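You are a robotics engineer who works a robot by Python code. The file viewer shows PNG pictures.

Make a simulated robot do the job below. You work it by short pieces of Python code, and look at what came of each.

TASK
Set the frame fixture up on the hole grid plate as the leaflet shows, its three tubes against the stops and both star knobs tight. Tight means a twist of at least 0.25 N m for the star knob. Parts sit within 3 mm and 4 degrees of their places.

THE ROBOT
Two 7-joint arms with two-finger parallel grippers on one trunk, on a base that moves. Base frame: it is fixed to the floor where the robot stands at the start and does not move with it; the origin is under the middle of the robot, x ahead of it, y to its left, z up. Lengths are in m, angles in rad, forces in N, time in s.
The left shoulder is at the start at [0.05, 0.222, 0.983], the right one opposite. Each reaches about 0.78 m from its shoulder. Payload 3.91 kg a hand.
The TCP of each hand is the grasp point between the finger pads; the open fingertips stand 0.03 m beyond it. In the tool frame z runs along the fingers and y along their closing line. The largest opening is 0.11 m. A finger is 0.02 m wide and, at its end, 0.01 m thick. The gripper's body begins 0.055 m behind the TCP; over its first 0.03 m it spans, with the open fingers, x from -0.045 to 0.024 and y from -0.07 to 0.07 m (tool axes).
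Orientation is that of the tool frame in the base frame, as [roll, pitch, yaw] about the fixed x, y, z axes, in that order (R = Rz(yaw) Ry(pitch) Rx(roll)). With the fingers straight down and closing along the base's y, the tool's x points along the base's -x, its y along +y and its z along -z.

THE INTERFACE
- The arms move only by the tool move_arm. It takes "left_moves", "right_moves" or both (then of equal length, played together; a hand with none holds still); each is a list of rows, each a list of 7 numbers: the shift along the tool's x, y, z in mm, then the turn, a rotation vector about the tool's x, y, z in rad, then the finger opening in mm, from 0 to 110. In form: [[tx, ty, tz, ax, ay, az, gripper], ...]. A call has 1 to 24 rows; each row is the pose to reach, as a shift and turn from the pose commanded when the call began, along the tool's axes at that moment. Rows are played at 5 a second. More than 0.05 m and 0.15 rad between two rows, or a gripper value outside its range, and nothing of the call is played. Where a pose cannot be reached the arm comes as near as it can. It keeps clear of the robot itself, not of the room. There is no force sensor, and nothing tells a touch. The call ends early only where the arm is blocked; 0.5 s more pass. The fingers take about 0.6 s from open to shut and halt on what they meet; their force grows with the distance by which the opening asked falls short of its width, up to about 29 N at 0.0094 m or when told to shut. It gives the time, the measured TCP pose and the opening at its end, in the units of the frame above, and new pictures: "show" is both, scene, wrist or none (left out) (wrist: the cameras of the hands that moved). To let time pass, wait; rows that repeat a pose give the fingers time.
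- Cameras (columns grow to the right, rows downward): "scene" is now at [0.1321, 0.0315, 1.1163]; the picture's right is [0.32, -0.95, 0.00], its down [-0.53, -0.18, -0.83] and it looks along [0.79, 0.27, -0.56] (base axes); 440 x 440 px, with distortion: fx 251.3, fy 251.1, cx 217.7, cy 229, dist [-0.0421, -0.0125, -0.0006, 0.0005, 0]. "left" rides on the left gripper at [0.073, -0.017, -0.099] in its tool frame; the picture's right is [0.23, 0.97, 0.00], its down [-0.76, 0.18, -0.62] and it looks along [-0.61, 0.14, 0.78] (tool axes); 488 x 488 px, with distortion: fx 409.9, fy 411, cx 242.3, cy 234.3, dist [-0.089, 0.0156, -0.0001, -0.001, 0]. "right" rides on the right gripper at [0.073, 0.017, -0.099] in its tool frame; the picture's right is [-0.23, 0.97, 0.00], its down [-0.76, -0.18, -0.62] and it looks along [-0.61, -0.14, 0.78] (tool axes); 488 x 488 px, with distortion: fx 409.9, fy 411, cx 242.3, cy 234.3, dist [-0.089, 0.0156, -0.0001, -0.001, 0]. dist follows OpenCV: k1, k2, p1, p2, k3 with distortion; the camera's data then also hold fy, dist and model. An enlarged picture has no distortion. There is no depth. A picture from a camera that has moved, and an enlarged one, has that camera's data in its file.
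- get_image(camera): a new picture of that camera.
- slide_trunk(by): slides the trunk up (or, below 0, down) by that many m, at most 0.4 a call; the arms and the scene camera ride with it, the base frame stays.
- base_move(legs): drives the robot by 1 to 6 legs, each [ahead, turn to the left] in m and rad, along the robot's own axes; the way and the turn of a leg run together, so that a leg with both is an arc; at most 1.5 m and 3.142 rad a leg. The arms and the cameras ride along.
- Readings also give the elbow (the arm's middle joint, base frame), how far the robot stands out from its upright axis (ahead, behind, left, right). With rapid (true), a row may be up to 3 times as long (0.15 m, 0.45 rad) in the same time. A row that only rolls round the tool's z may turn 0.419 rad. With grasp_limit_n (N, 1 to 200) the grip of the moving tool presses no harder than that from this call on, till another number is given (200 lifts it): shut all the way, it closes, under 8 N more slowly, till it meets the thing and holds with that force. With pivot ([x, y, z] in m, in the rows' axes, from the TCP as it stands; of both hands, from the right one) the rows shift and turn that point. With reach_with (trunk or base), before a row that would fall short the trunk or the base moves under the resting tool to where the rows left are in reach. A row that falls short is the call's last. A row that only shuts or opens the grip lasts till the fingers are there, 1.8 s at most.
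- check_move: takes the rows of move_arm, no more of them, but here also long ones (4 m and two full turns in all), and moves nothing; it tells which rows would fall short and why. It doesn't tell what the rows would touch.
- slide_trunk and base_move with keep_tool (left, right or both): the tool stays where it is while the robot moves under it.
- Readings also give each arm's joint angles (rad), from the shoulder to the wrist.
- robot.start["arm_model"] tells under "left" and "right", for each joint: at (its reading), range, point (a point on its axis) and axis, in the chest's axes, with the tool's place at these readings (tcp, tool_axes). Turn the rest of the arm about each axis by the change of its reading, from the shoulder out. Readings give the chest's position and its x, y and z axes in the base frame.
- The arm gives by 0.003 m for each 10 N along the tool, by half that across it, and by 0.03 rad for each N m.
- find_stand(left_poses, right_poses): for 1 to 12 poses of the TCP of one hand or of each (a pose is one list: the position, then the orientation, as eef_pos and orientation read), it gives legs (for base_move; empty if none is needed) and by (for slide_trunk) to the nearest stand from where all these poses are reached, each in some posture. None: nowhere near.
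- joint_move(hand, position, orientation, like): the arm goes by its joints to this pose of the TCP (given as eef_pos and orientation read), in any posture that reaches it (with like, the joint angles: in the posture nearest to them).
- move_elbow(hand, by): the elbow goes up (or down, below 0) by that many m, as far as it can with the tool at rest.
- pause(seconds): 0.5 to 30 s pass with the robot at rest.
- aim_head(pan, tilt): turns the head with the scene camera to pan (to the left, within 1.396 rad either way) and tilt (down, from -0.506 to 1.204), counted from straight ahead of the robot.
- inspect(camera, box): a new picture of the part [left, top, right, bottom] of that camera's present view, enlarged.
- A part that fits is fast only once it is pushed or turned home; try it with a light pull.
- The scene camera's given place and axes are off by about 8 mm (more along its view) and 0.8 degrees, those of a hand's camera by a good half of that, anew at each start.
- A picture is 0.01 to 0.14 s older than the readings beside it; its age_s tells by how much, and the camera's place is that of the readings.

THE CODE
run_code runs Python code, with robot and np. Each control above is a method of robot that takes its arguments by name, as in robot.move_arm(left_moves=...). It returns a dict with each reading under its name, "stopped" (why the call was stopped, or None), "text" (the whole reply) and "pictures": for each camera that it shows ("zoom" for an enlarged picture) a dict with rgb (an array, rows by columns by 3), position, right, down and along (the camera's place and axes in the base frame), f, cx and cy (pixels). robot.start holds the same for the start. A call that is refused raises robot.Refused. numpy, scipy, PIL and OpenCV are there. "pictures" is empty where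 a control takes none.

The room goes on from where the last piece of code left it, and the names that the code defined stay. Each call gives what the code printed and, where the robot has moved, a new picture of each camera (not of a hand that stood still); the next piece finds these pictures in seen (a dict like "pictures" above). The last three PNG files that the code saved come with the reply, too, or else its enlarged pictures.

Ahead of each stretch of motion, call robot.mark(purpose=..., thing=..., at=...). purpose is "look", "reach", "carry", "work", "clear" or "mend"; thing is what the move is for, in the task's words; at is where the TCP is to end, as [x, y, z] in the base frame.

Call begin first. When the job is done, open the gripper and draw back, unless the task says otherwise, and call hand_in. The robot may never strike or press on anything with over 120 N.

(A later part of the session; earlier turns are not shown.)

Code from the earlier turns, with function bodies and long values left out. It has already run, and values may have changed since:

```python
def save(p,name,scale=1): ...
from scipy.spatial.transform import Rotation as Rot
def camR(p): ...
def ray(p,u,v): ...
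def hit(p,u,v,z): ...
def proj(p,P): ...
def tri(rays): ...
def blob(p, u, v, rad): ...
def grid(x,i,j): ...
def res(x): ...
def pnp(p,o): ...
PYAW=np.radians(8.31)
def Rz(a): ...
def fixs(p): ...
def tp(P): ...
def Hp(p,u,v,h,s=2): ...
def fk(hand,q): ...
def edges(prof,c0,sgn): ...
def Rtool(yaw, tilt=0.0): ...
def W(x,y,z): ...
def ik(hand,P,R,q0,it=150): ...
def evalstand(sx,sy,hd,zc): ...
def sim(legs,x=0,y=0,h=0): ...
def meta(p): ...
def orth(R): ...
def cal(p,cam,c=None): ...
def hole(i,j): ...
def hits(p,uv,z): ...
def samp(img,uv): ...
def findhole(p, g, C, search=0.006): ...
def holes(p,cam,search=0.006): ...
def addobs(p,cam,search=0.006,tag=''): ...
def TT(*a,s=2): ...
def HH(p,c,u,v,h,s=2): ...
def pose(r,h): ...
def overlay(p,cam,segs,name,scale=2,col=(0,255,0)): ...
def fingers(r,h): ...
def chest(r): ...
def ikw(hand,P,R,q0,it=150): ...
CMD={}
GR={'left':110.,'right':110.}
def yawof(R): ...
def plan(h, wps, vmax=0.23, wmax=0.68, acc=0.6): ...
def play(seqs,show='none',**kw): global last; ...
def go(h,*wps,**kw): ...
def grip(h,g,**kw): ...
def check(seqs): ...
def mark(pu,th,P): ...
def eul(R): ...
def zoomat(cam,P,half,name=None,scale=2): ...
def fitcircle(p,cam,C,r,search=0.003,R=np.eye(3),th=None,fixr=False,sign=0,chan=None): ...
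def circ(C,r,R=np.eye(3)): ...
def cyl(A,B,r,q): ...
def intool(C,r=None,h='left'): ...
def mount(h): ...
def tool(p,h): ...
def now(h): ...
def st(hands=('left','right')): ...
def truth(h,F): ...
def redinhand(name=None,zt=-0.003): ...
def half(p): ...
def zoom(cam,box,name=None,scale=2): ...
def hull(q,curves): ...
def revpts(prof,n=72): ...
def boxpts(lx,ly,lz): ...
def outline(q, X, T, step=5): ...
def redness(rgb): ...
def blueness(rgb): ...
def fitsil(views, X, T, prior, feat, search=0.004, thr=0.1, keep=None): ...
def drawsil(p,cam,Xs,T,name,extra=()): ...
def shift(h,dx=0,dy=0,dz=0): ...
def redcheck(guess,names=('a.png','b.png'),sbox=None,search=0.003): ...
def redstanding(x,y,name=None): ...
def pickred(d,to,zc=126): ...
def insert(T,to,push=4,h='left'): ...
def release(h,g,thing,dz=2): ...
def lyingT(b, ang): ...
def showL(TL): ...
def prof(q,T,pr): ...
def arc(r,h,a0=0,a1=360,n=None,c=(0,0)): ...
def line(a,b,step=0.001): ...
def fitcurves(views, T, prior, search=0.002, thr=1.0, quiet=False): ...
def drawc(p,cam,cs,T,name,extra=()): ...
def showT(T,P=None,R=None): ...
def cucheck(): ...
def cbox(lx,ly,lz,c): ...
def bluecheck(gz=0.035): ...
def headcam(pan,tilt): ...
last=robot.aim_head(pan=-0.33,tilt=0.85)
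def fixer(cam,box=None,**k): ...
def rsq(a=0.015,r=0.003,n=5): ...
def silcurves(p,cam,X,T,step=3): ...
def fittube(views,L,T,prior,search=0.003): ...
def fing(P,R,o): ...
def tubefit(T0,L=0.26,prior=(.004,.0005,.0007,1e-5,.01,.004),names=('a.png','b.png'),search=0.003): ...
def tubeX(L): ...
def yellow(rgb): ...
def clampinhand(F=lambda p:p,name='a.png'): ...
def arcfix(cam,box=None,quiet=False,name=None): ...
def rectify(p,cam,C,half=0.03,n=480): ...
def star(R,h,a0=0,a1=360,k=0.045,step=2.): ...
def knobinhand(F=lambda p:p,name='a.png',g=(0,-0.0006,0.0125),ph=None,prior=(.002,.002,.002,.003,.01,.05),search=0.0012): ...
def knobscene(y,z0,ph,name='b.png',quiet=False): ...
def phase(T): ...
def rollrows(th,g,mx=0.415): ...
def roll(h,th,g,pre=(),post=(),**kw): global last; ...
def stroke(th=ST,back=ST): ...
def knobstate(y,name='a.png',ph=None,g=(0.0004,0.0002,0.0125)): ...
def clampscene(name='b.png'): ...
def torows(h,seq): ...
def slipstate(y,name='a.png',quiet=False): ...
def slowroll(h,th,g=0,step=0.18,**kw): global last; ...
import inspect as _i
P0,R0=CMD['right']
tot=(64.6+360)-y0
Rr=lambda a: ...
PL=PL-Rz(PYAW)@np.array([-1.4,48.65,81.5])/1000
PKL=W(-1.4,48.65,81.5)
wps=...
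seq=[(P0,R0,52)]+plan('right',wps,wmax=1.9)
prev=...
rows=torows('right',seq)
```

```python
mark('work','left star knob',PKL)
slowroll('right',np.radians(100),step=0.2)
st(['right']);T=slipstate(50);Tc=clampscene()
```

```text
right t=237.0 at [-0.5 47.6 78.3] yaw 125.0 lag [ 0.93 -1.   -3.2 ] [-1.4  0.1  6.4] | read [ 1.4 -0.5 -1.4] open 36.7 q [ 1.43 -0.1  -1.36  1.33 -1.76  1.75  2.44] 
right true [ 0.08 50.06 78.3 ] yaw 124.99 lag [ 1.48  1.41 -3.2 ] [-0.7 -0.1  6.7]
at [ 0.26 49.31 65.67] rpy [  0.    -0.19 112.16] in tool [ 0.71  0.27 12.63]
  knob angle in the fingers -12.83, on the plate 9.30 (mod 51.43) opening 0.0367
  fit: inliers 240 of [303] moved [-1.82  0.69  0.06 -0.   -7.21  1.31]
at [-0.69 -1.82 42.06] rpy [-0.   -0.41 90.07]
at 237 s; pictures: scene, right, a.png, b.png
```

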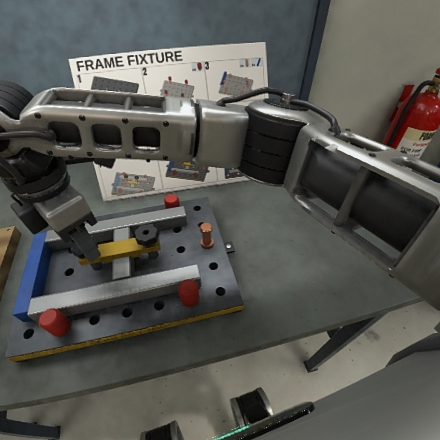

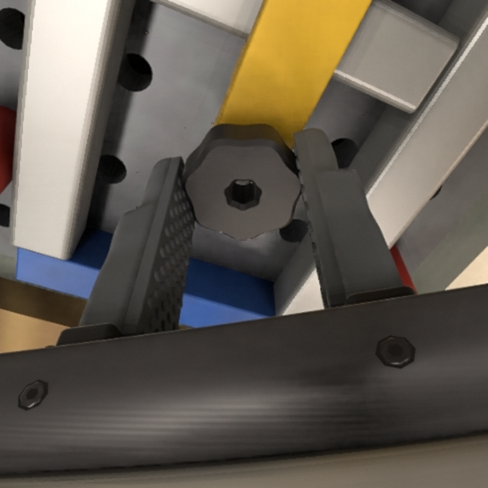

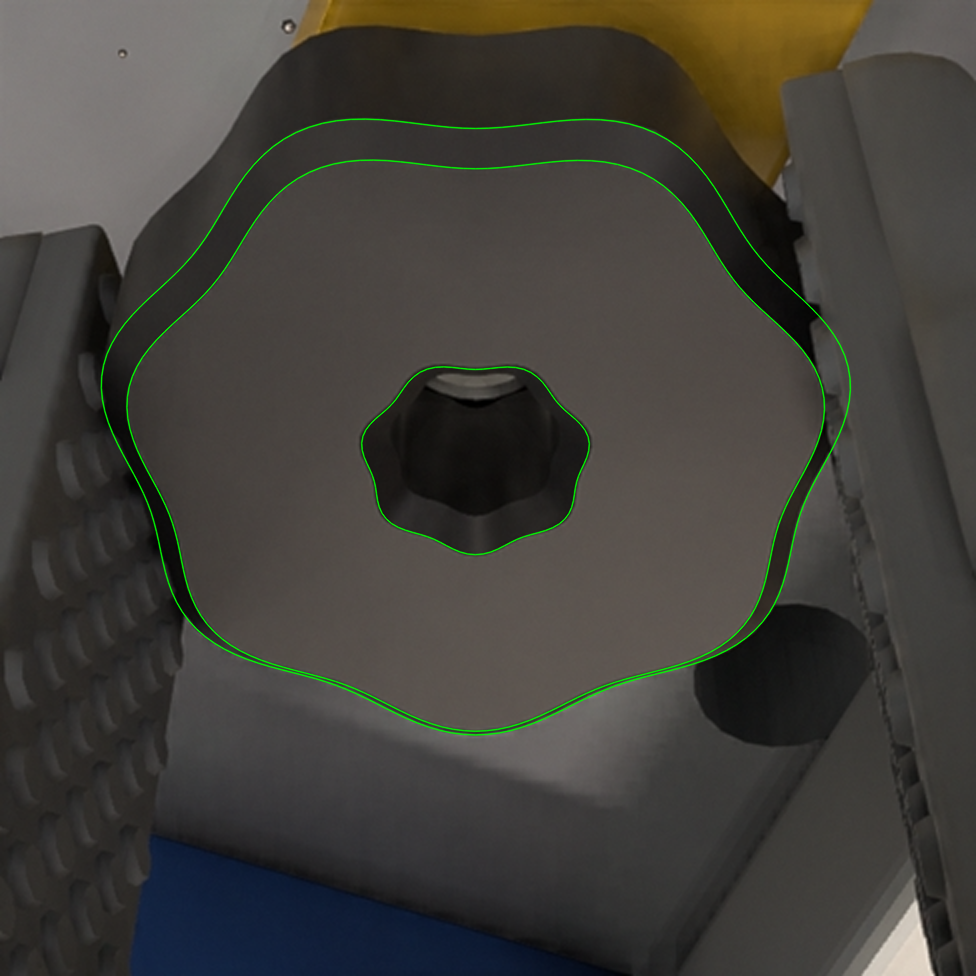

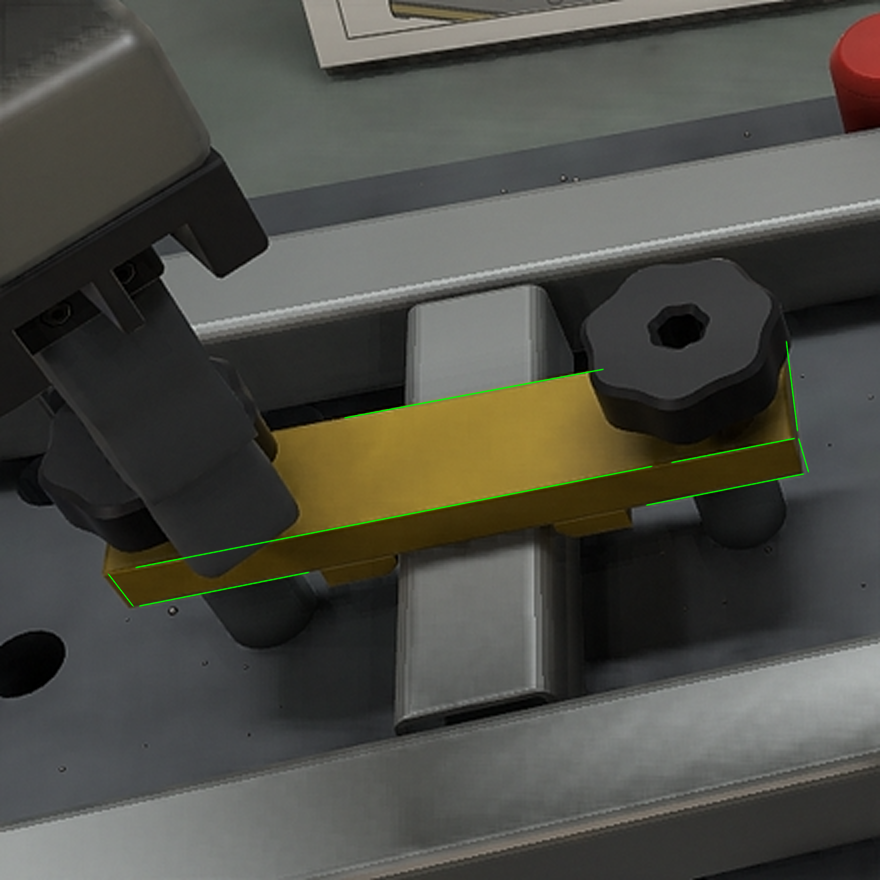

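```python
mark('work','left star knob',PKL)
slowroll('right',np.radians(27.5),step=0.11)
st(['right']);T=slipstate(50);Tc=clampscene()
```

```text
right t=238.4 at [-0.6 48.1 79.5] yaw 97.6 lag [ 0.81 -0.55 -1.98] [-3.4  2.4  9.5] | read [ 1.1 -0.6 -1.4] open 36.7 q [ 1.42 -0.1  -1.34  1.33 -1.78  1.77  2.91] 
right true [ 0.12 50.17 78.47] yaw 97.74 lag [ 1.52  1.52 -3.03] [-2.9  1.1 11.2]
at [-0.04 49.3  65.8 ] rpy [ 0.02 -0.08 85.27] in tool [ 0.8   0.25 12.67]
  knob angle in the fingers -12.47, on the plate 33.84 (mod 51.43) opening 0.0367
  fit: inliers 239 of [303] moved [-1.86  0.69  0.07 -0.   -5.97  0.92]
at [-0.69 -1.86 42.07] rpy [-0.   -0.34 90.05]
at 238 s; pictures: scene, right, a.png, b.png
```

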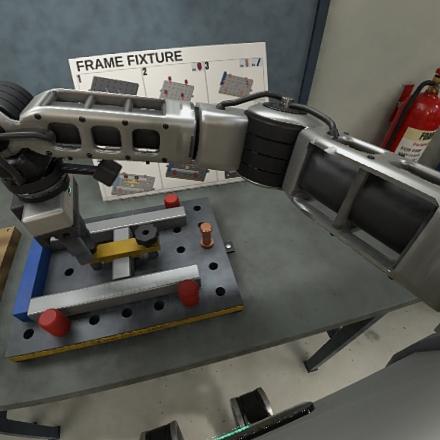

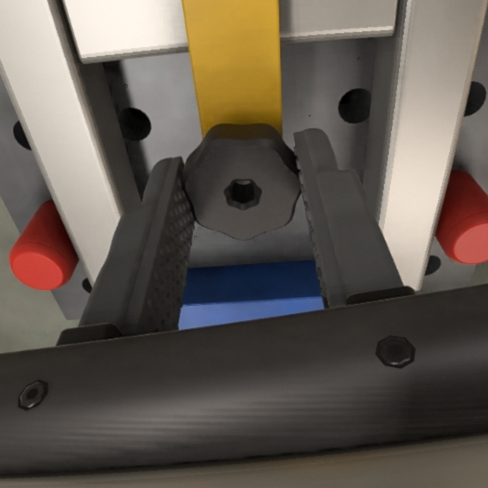

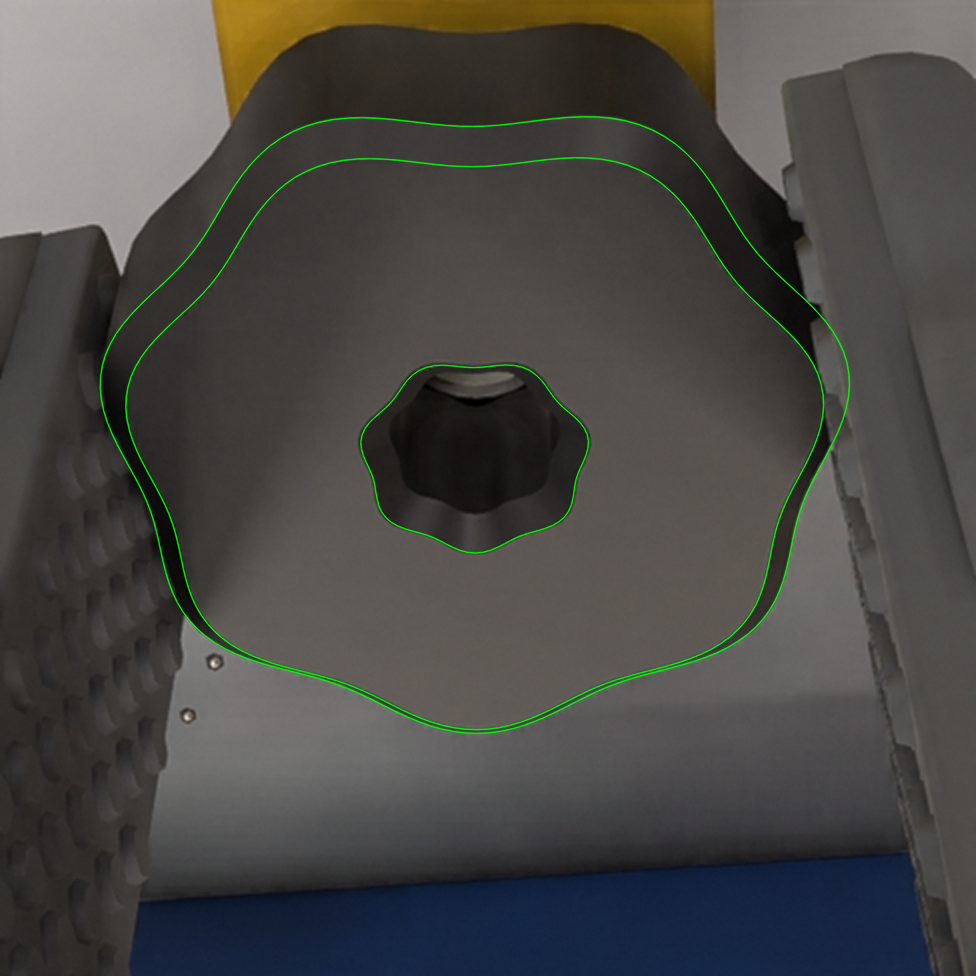

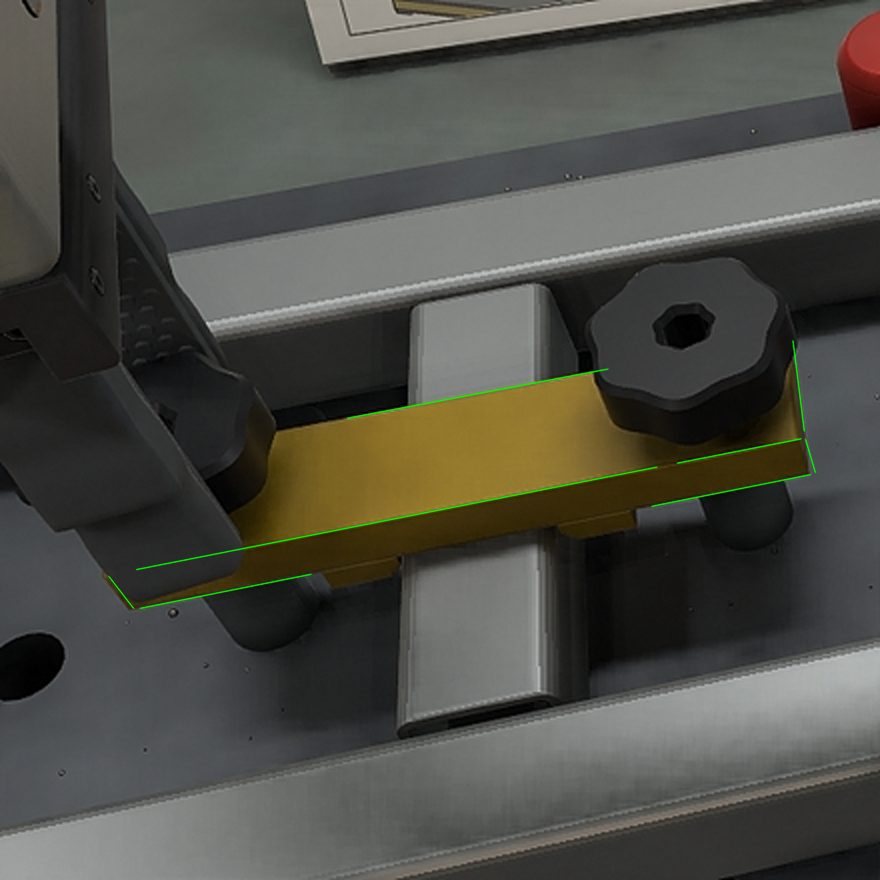

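```python
mark('work','left star knob',PKL)
roll('right',-2*np.pi/7,48,pre=[48]);grip('right',0)
st(['right']);T=slipstate(50,name=None)
slowroll('right',np.radians(21),step=0.11)
st(['right']);T=slipstate(50);Tc=clampscene()
```

```text
right t=240.5 at [ 0.3 48.5 80.1] yaw 148.5 lag [ 1.73 -0.17 -1.38] [1.5 0.9 0.1] | read [ 1.2  0.5 -0.5] open 36.6 q [ 1.45 -0.1  -1.37  1.33 -1.74  1.74  2.04] 
right true [-0.51 50.37 80.  ] yaw 148.52 lag [ 0.89  1.72 -1.5 ] [ 2.   1.  -0.1]
at [ 0.54 49.45 65.66] rpy [ -0.07  -0.32 136.73] in tool [ 1.4   0.25 14.34]
  knob angle in the fingers -11.80, on the plate 33.87 (mod 51.43) opening 0.0366
right t=241.6 at [-0.9 48.4 80.2] yaw 128.5 lag [ 0.54 -0.24 -1.31] [ 2.8 -2.9 17.1] | read [ 1.1  0.3 -0. ] open 36.7 q [ 1.44 -0.1  -1.36  1.33 -1.75  1.75  2.39] 
right true [-1.18 51.31 79.97] yaw 128.58 lag [ 0.22  2.66 -1.53] [ 3.7 -3.3 18.3]
at [-0.49 49.95 65.5 ] rpy [ -0.29  -0.28 128.02] in tool [ 1.51  0.38 14.46]
  knob angle in the fingers -0.55, on the plate 25.17 (mod 51.43) opening 0.0367
  fit: inliers 246 of [303] moved [-1.85  0.75  0.07 -0.   -7.85  1.47]
at [-0.75 -1.85 42.07] rpy [-0.   -0.45 90.08]
at 242 s; pictures: scene, right, a.png, b.png
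```

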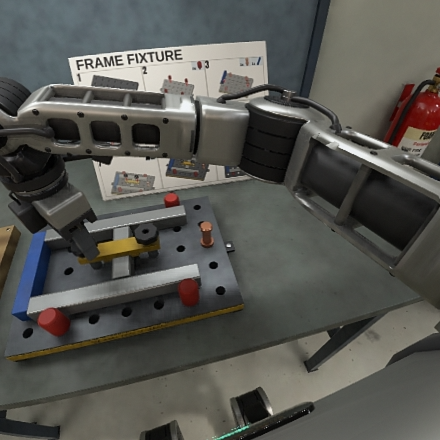

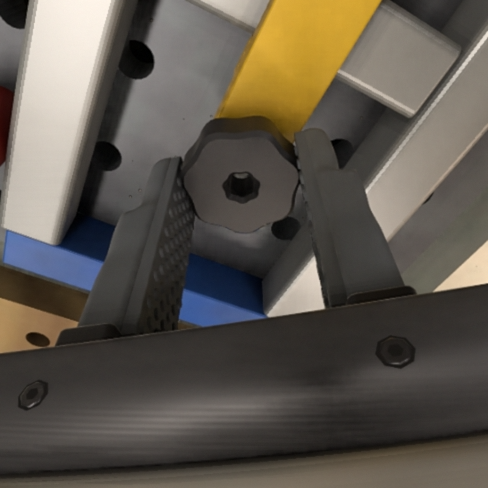

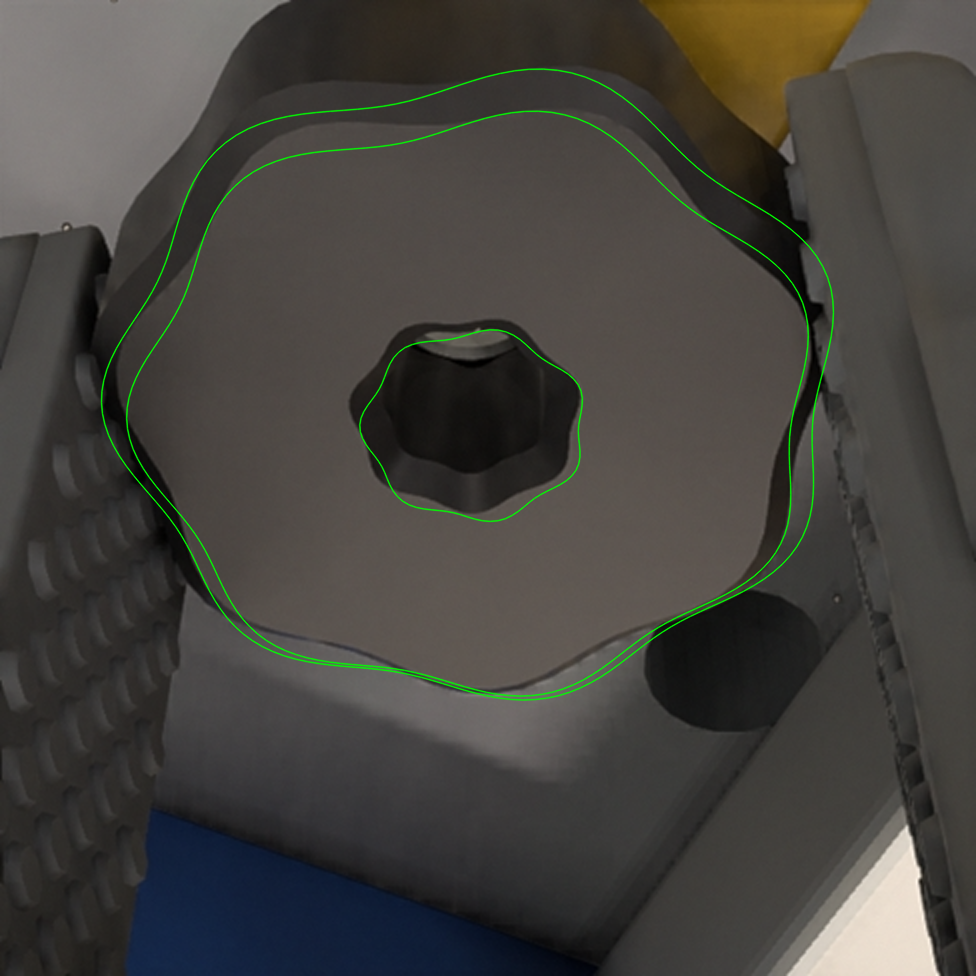

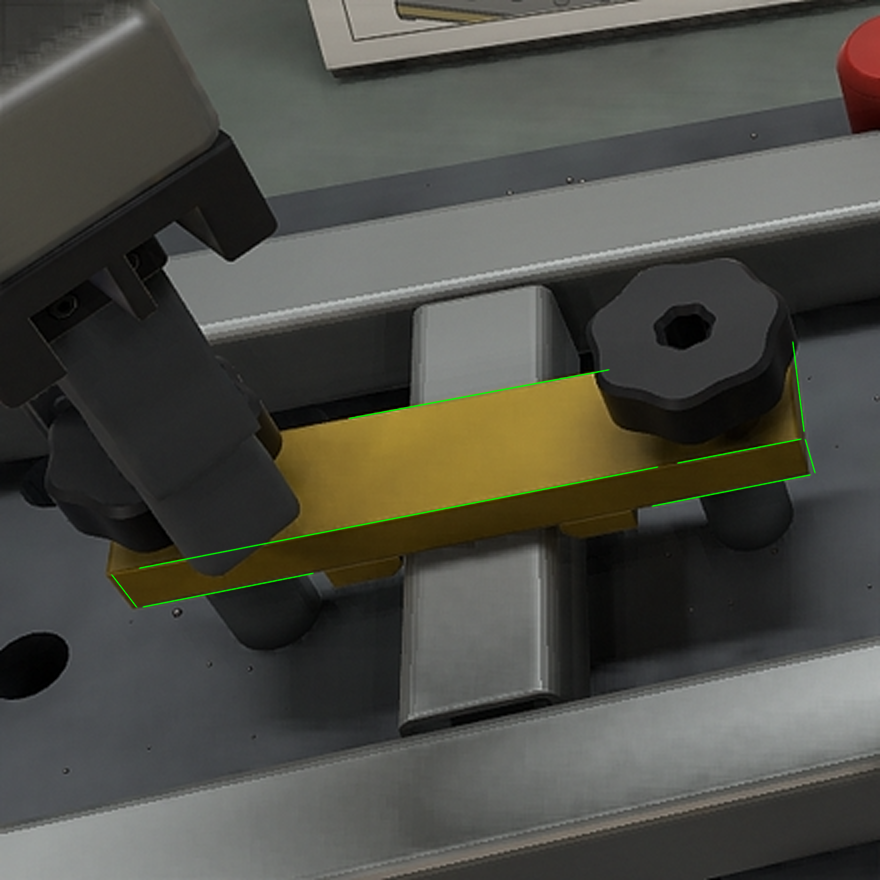

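```python
P0,R0=CMD['right']
PE=W(-30,-230,175)
wps=[dict(P=P0+[0,0,0.065],g=54,b=0.03),dict(P=PE,g=54)]
GR['right']=54
seq=[(P0,R0,54)]+plan('right',wps)
GR['right']=0
for P,R,g in seq: print((tp(P)*1000).round(1),g)
r=robot.check_move(right_moves=torows('right',seq));print(r['text'])
assert 'every row is in reach' in r['text']
mark('clear','left star knob',PE)
play({'right':seq},grasp_limit_n=200)
st()
```

```text
[-1.4 48.7 81.5] 54
[ -1.4  48.7 100.8] 54
[ -2.2  41.3 139.7] 54
[ -6.5  -0.8 151.6] 54
[-11.1 -45.4 156.1] 54
[-15.6 -89.9 160.7] 54
[ -20.2 -134.5  165.2] 54
[ -24.8 -179.   169.8] 54
[ -28.5 -215.7  173.5] 54
[ -30. -230.  175.] 54
every row is in reach
left t=244.3 at [-49.2 292.  128.3] yaw -0.0 lag [ 1.26  1.97 -1.86] [0.4 1.8 1.9] | read [ 0.8  0.3 -0.3] open 50.0 q [ 2.16  1.29 -2.04  1.96  1.76 -1.61  0.55] 
right t=244.3 at [ -27.9 -232.3  173.3] yaw 127.4 lag [ 2.13 -2.32 -1.73] [ 0.4 -1.8 -2.5] | read [ 2.5 -0.3 -0.4] open 53.9 q [ 1.7   0.85 -1.33  2.08 -1.33  1.82  2.28]
at 244 s; pictures: scene, right
```

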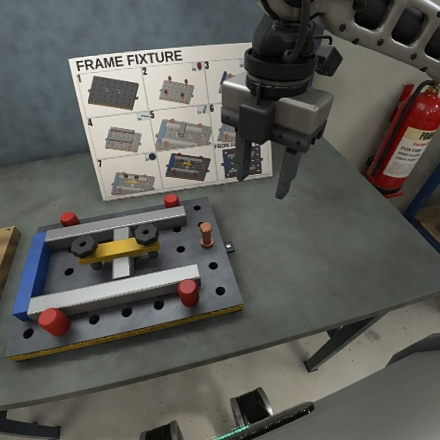

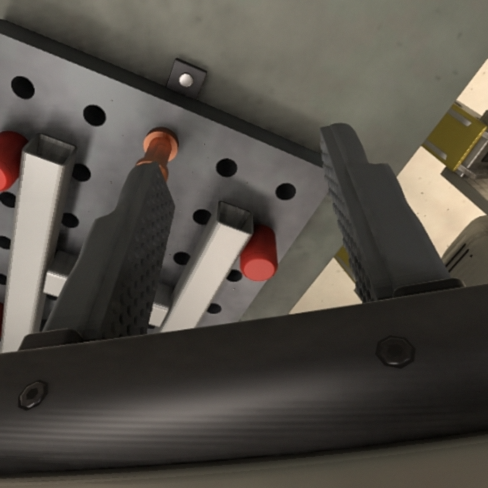

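```python
z1=zoom('scene',[0,150,260,410],'a.png')
z2=zoom('scene',[100,130,230,210],'b.png')
z3=zoom('scene',[210,130,280,190],'c.png')
```

```text
at 244 s; pictures: a.png, b.png, c.png
```

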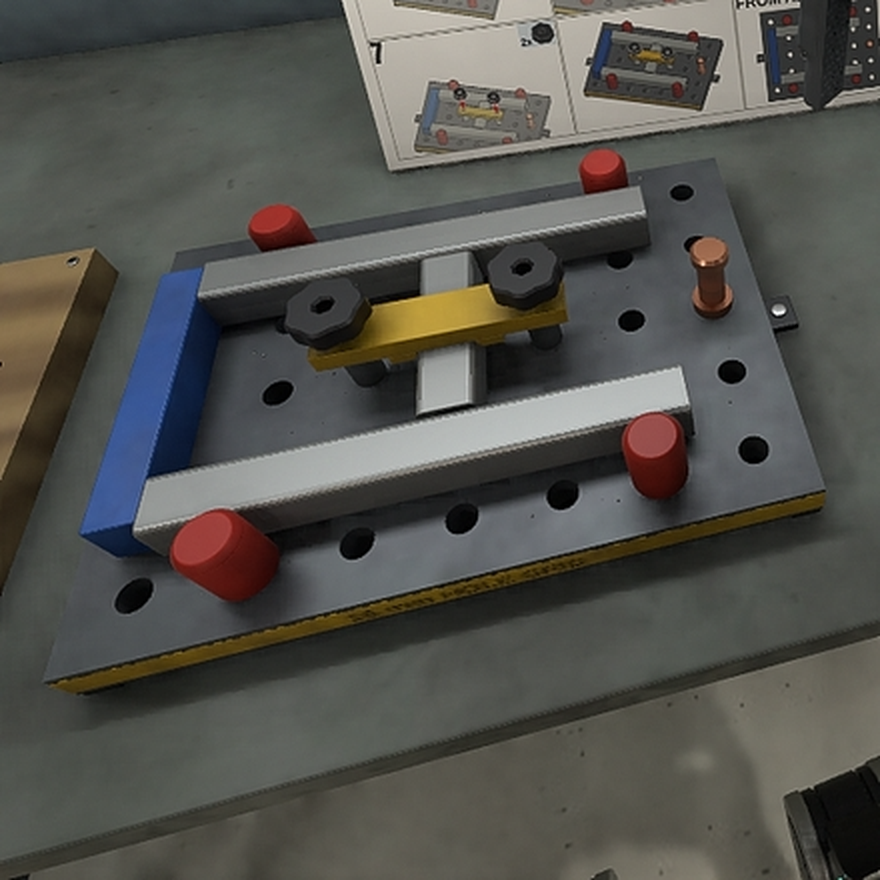

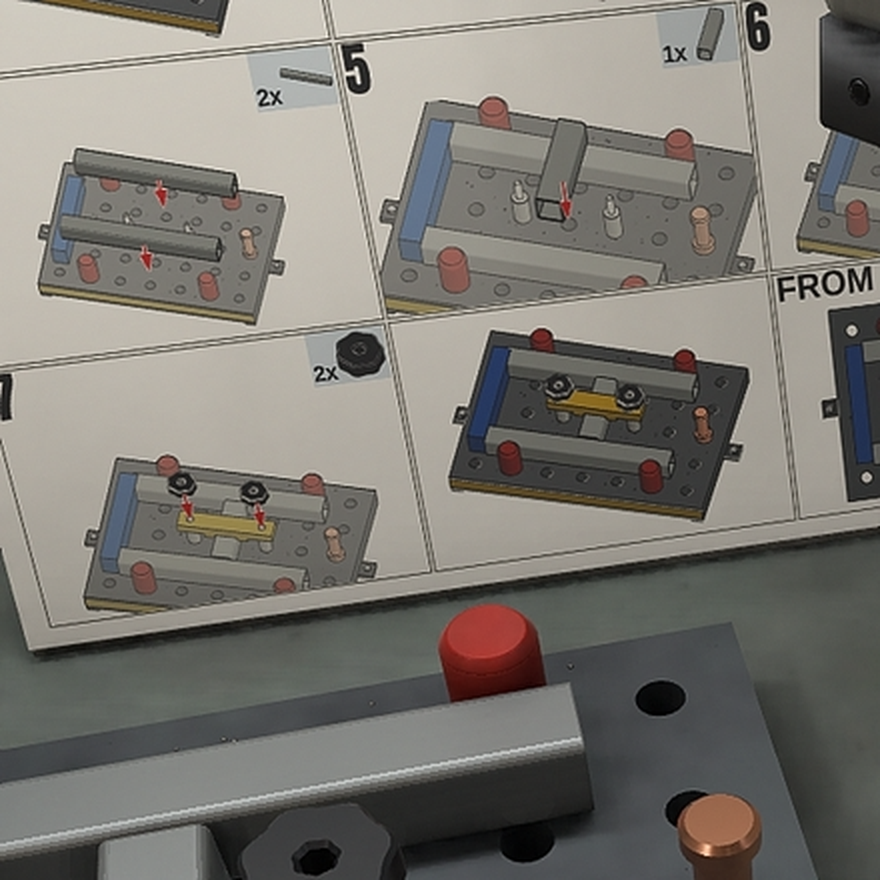

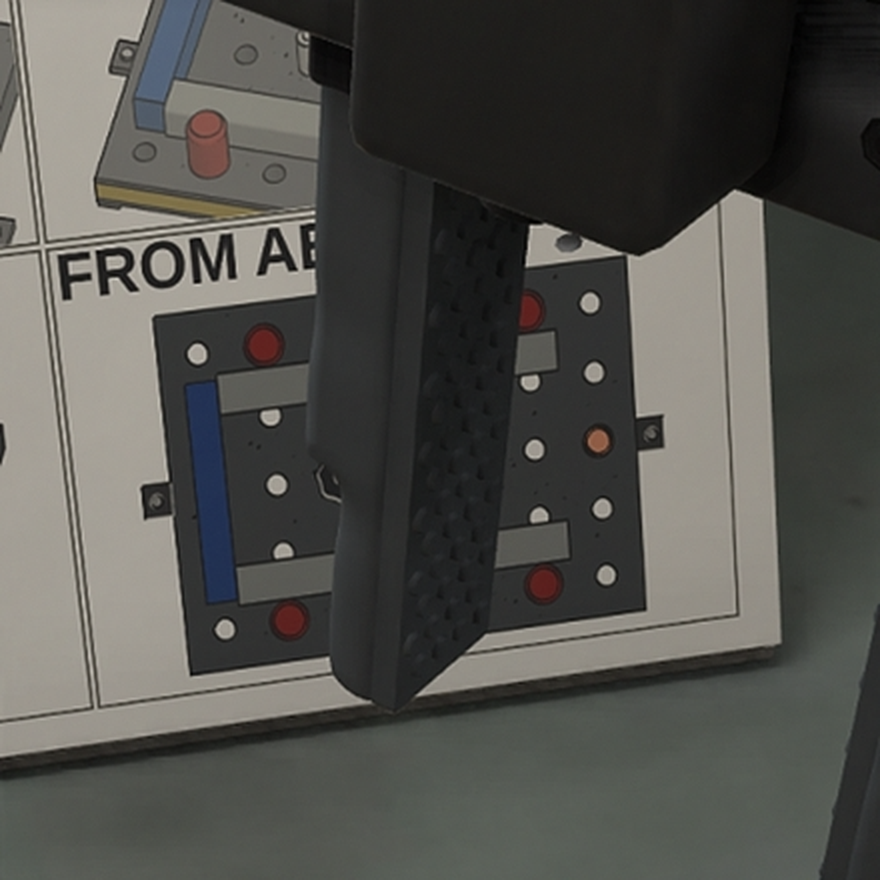

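```python
Tb=tubefit((W(70,8,0),Rz(PYAW+np.pi/2)),names=None)
Tf=tubefit((W(-70,8,0),Rz(PYAW+np.pi/2)),names=None)
Tc=clampscene(name=None)
Fs=fixer('scene',quiet=True);z=Fs(zoom('scene',[0,165,250,415]))
drawsil(z,'scene',[tubeX(0.26)],Tb,'a.png')
z2=zoomat('scene',W(0,0,30),0.095,'b.png')
p=robot.get_image(camera='left')['pictures']['left'];save(dict(p),'c.png',2)
```

```text
fit: inliers 491 of [261, 252] moved [ 0.45 -0.61  0.03  0.   -2.19  1.79]
  fit: inliers 491 of [261, 254] moved [ 0.02 -0.12 -0.12  0.   -1.08  1.09]
at [70.74  8.46 -0.09] rpy [-0.   -0.19 90.16]
  fit: inliers 339 of [261, 252] moved [ 0.79  0.67 -1.57 -0.   -1.16 -5.7 ]
  fit: inliers 351 of [259, 250] moved [-0.01  0.07  0.09 -0.    0.91 -0.64]
at [-70.74   8.78  -1.48] rpy [ 0.   -0.01 89.64]
  fit: inliers 263 of [303] moved [-0.76  0.59 -0.11 -0.   -3.74 -1.39]
at [-0.59 -0.76 41.89] rpy [ 0.   -0.21 89.92]
at 244 s; pictures: a.png, b.png, c.png
```

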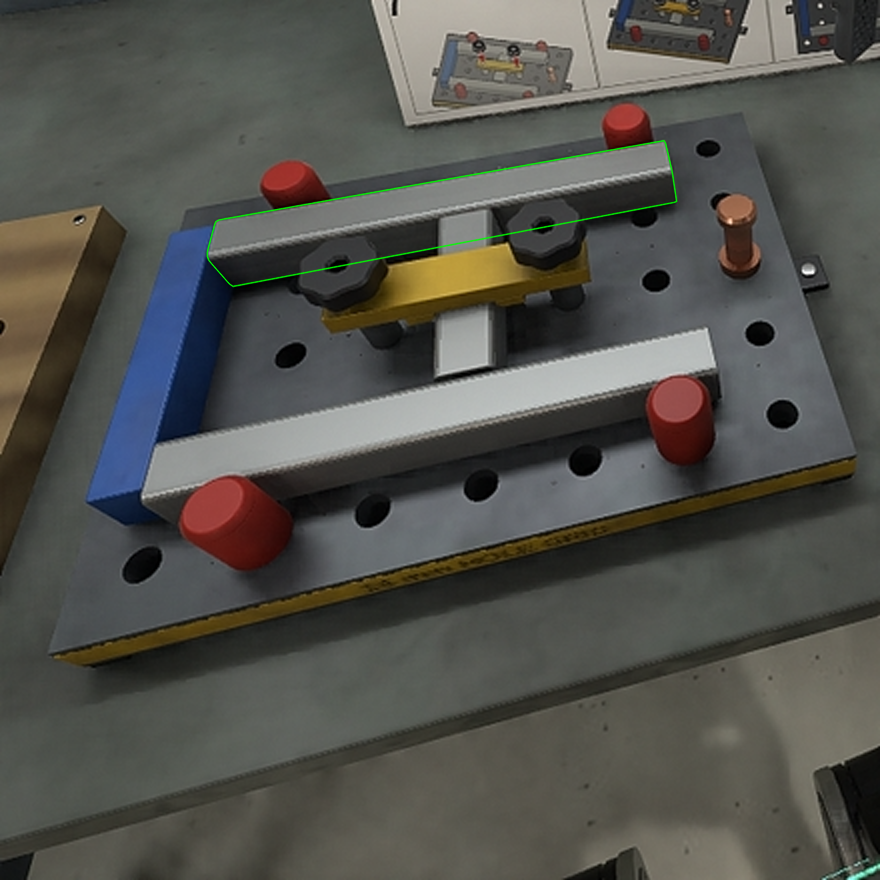

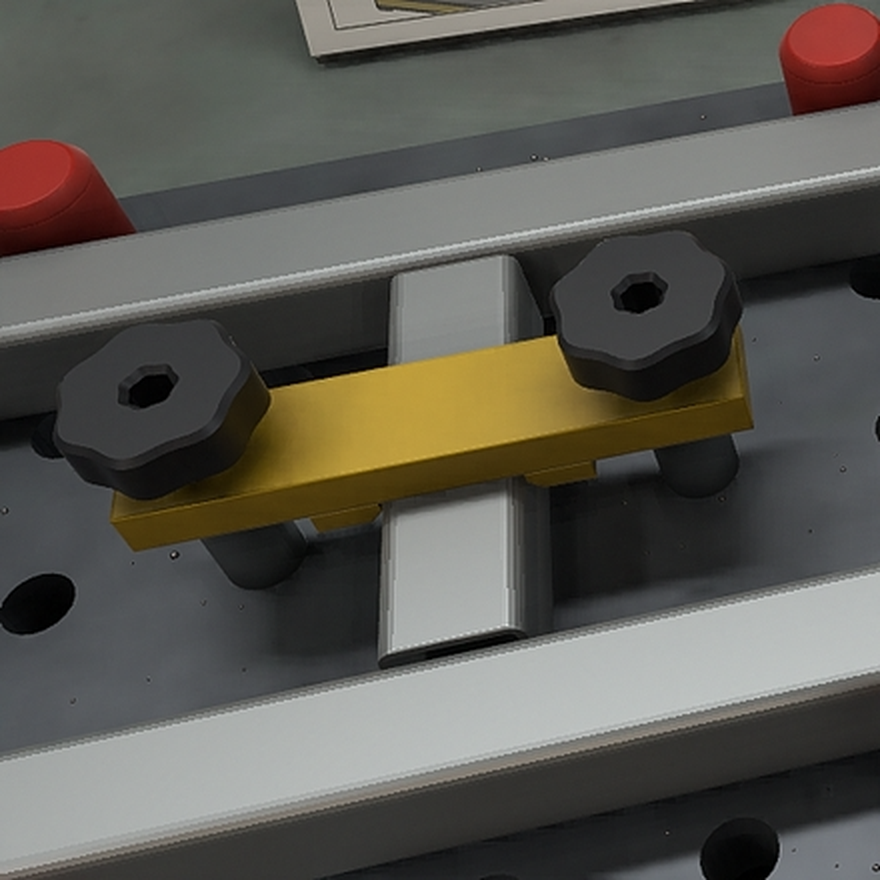

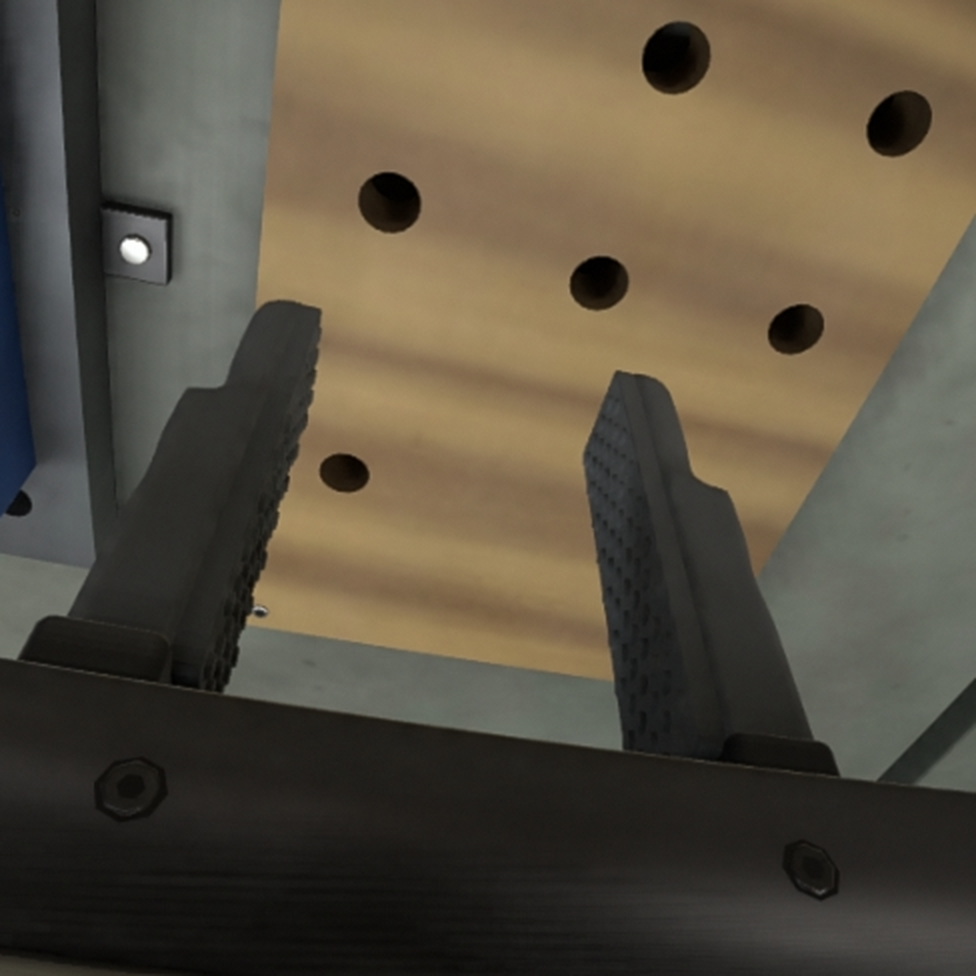

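```python
Fs=fixer('scene',quiet=True);z=Fs(zoomat('scene',W(0,0,30),0.06))
for Ls in (0.100,0.104,0.108):
    cs=[line([Ls/2,-.010,.03],[Ls/2,.010,.03]),line([-Ls/2,-.010,.03],[-Ls/2,.010,.03])]
    q=cal(z,'scene')
    for c in cs: print(Ls,proj(q,c[[0,-1]]@Rz(PYAW).T+W(0,0,0)).round(1).tolist())
from PIL import Image,ImageDraw
cs=[line([e*x,-.011,.03],[e*x,.011,.03]) for e in(-1,1) for x in(0.050,0.055)]
drawc(z,'scene',cs,(W(0,0,0),Rz(PYAW)),'a.png')
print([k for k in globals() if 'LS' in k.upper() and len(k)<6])
```

```text
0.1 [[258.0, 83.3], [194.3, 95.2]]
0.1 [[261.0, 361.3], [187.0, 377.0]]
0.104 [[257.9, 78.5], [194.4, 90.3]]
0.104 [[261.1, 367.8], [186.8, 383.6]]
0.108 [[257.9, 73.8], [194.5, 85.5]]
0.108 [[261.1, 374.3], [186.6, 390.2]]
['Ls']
at 244 s; pictures: a.png
```

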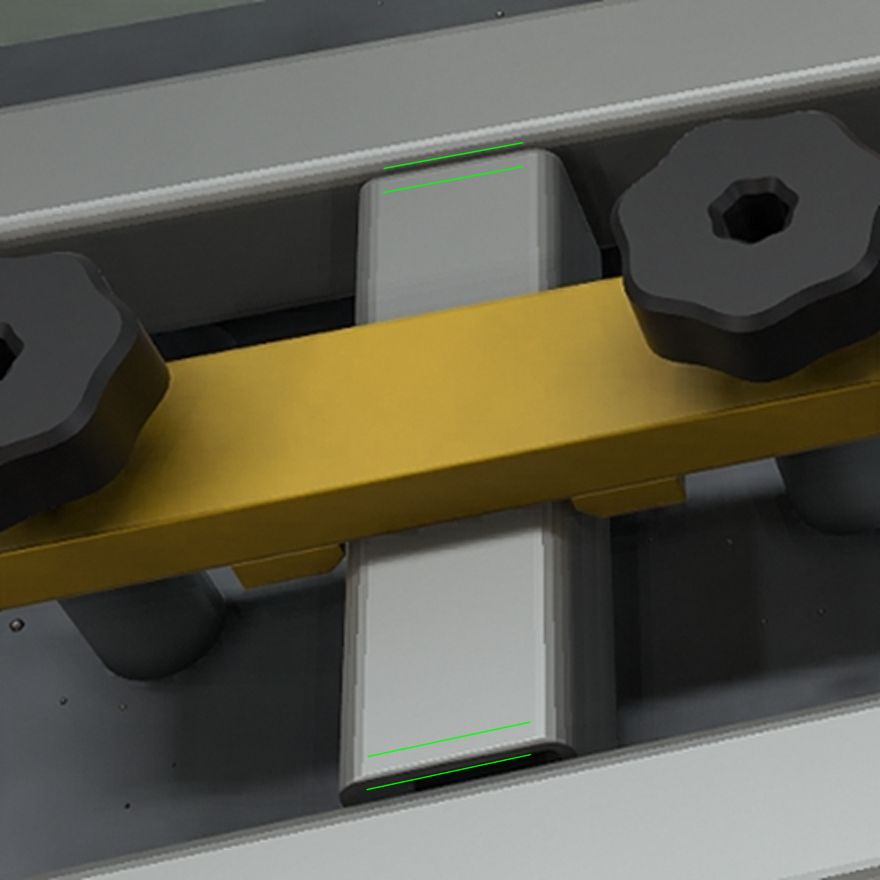

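Request:
hand_in()

```text
Handed in.
```

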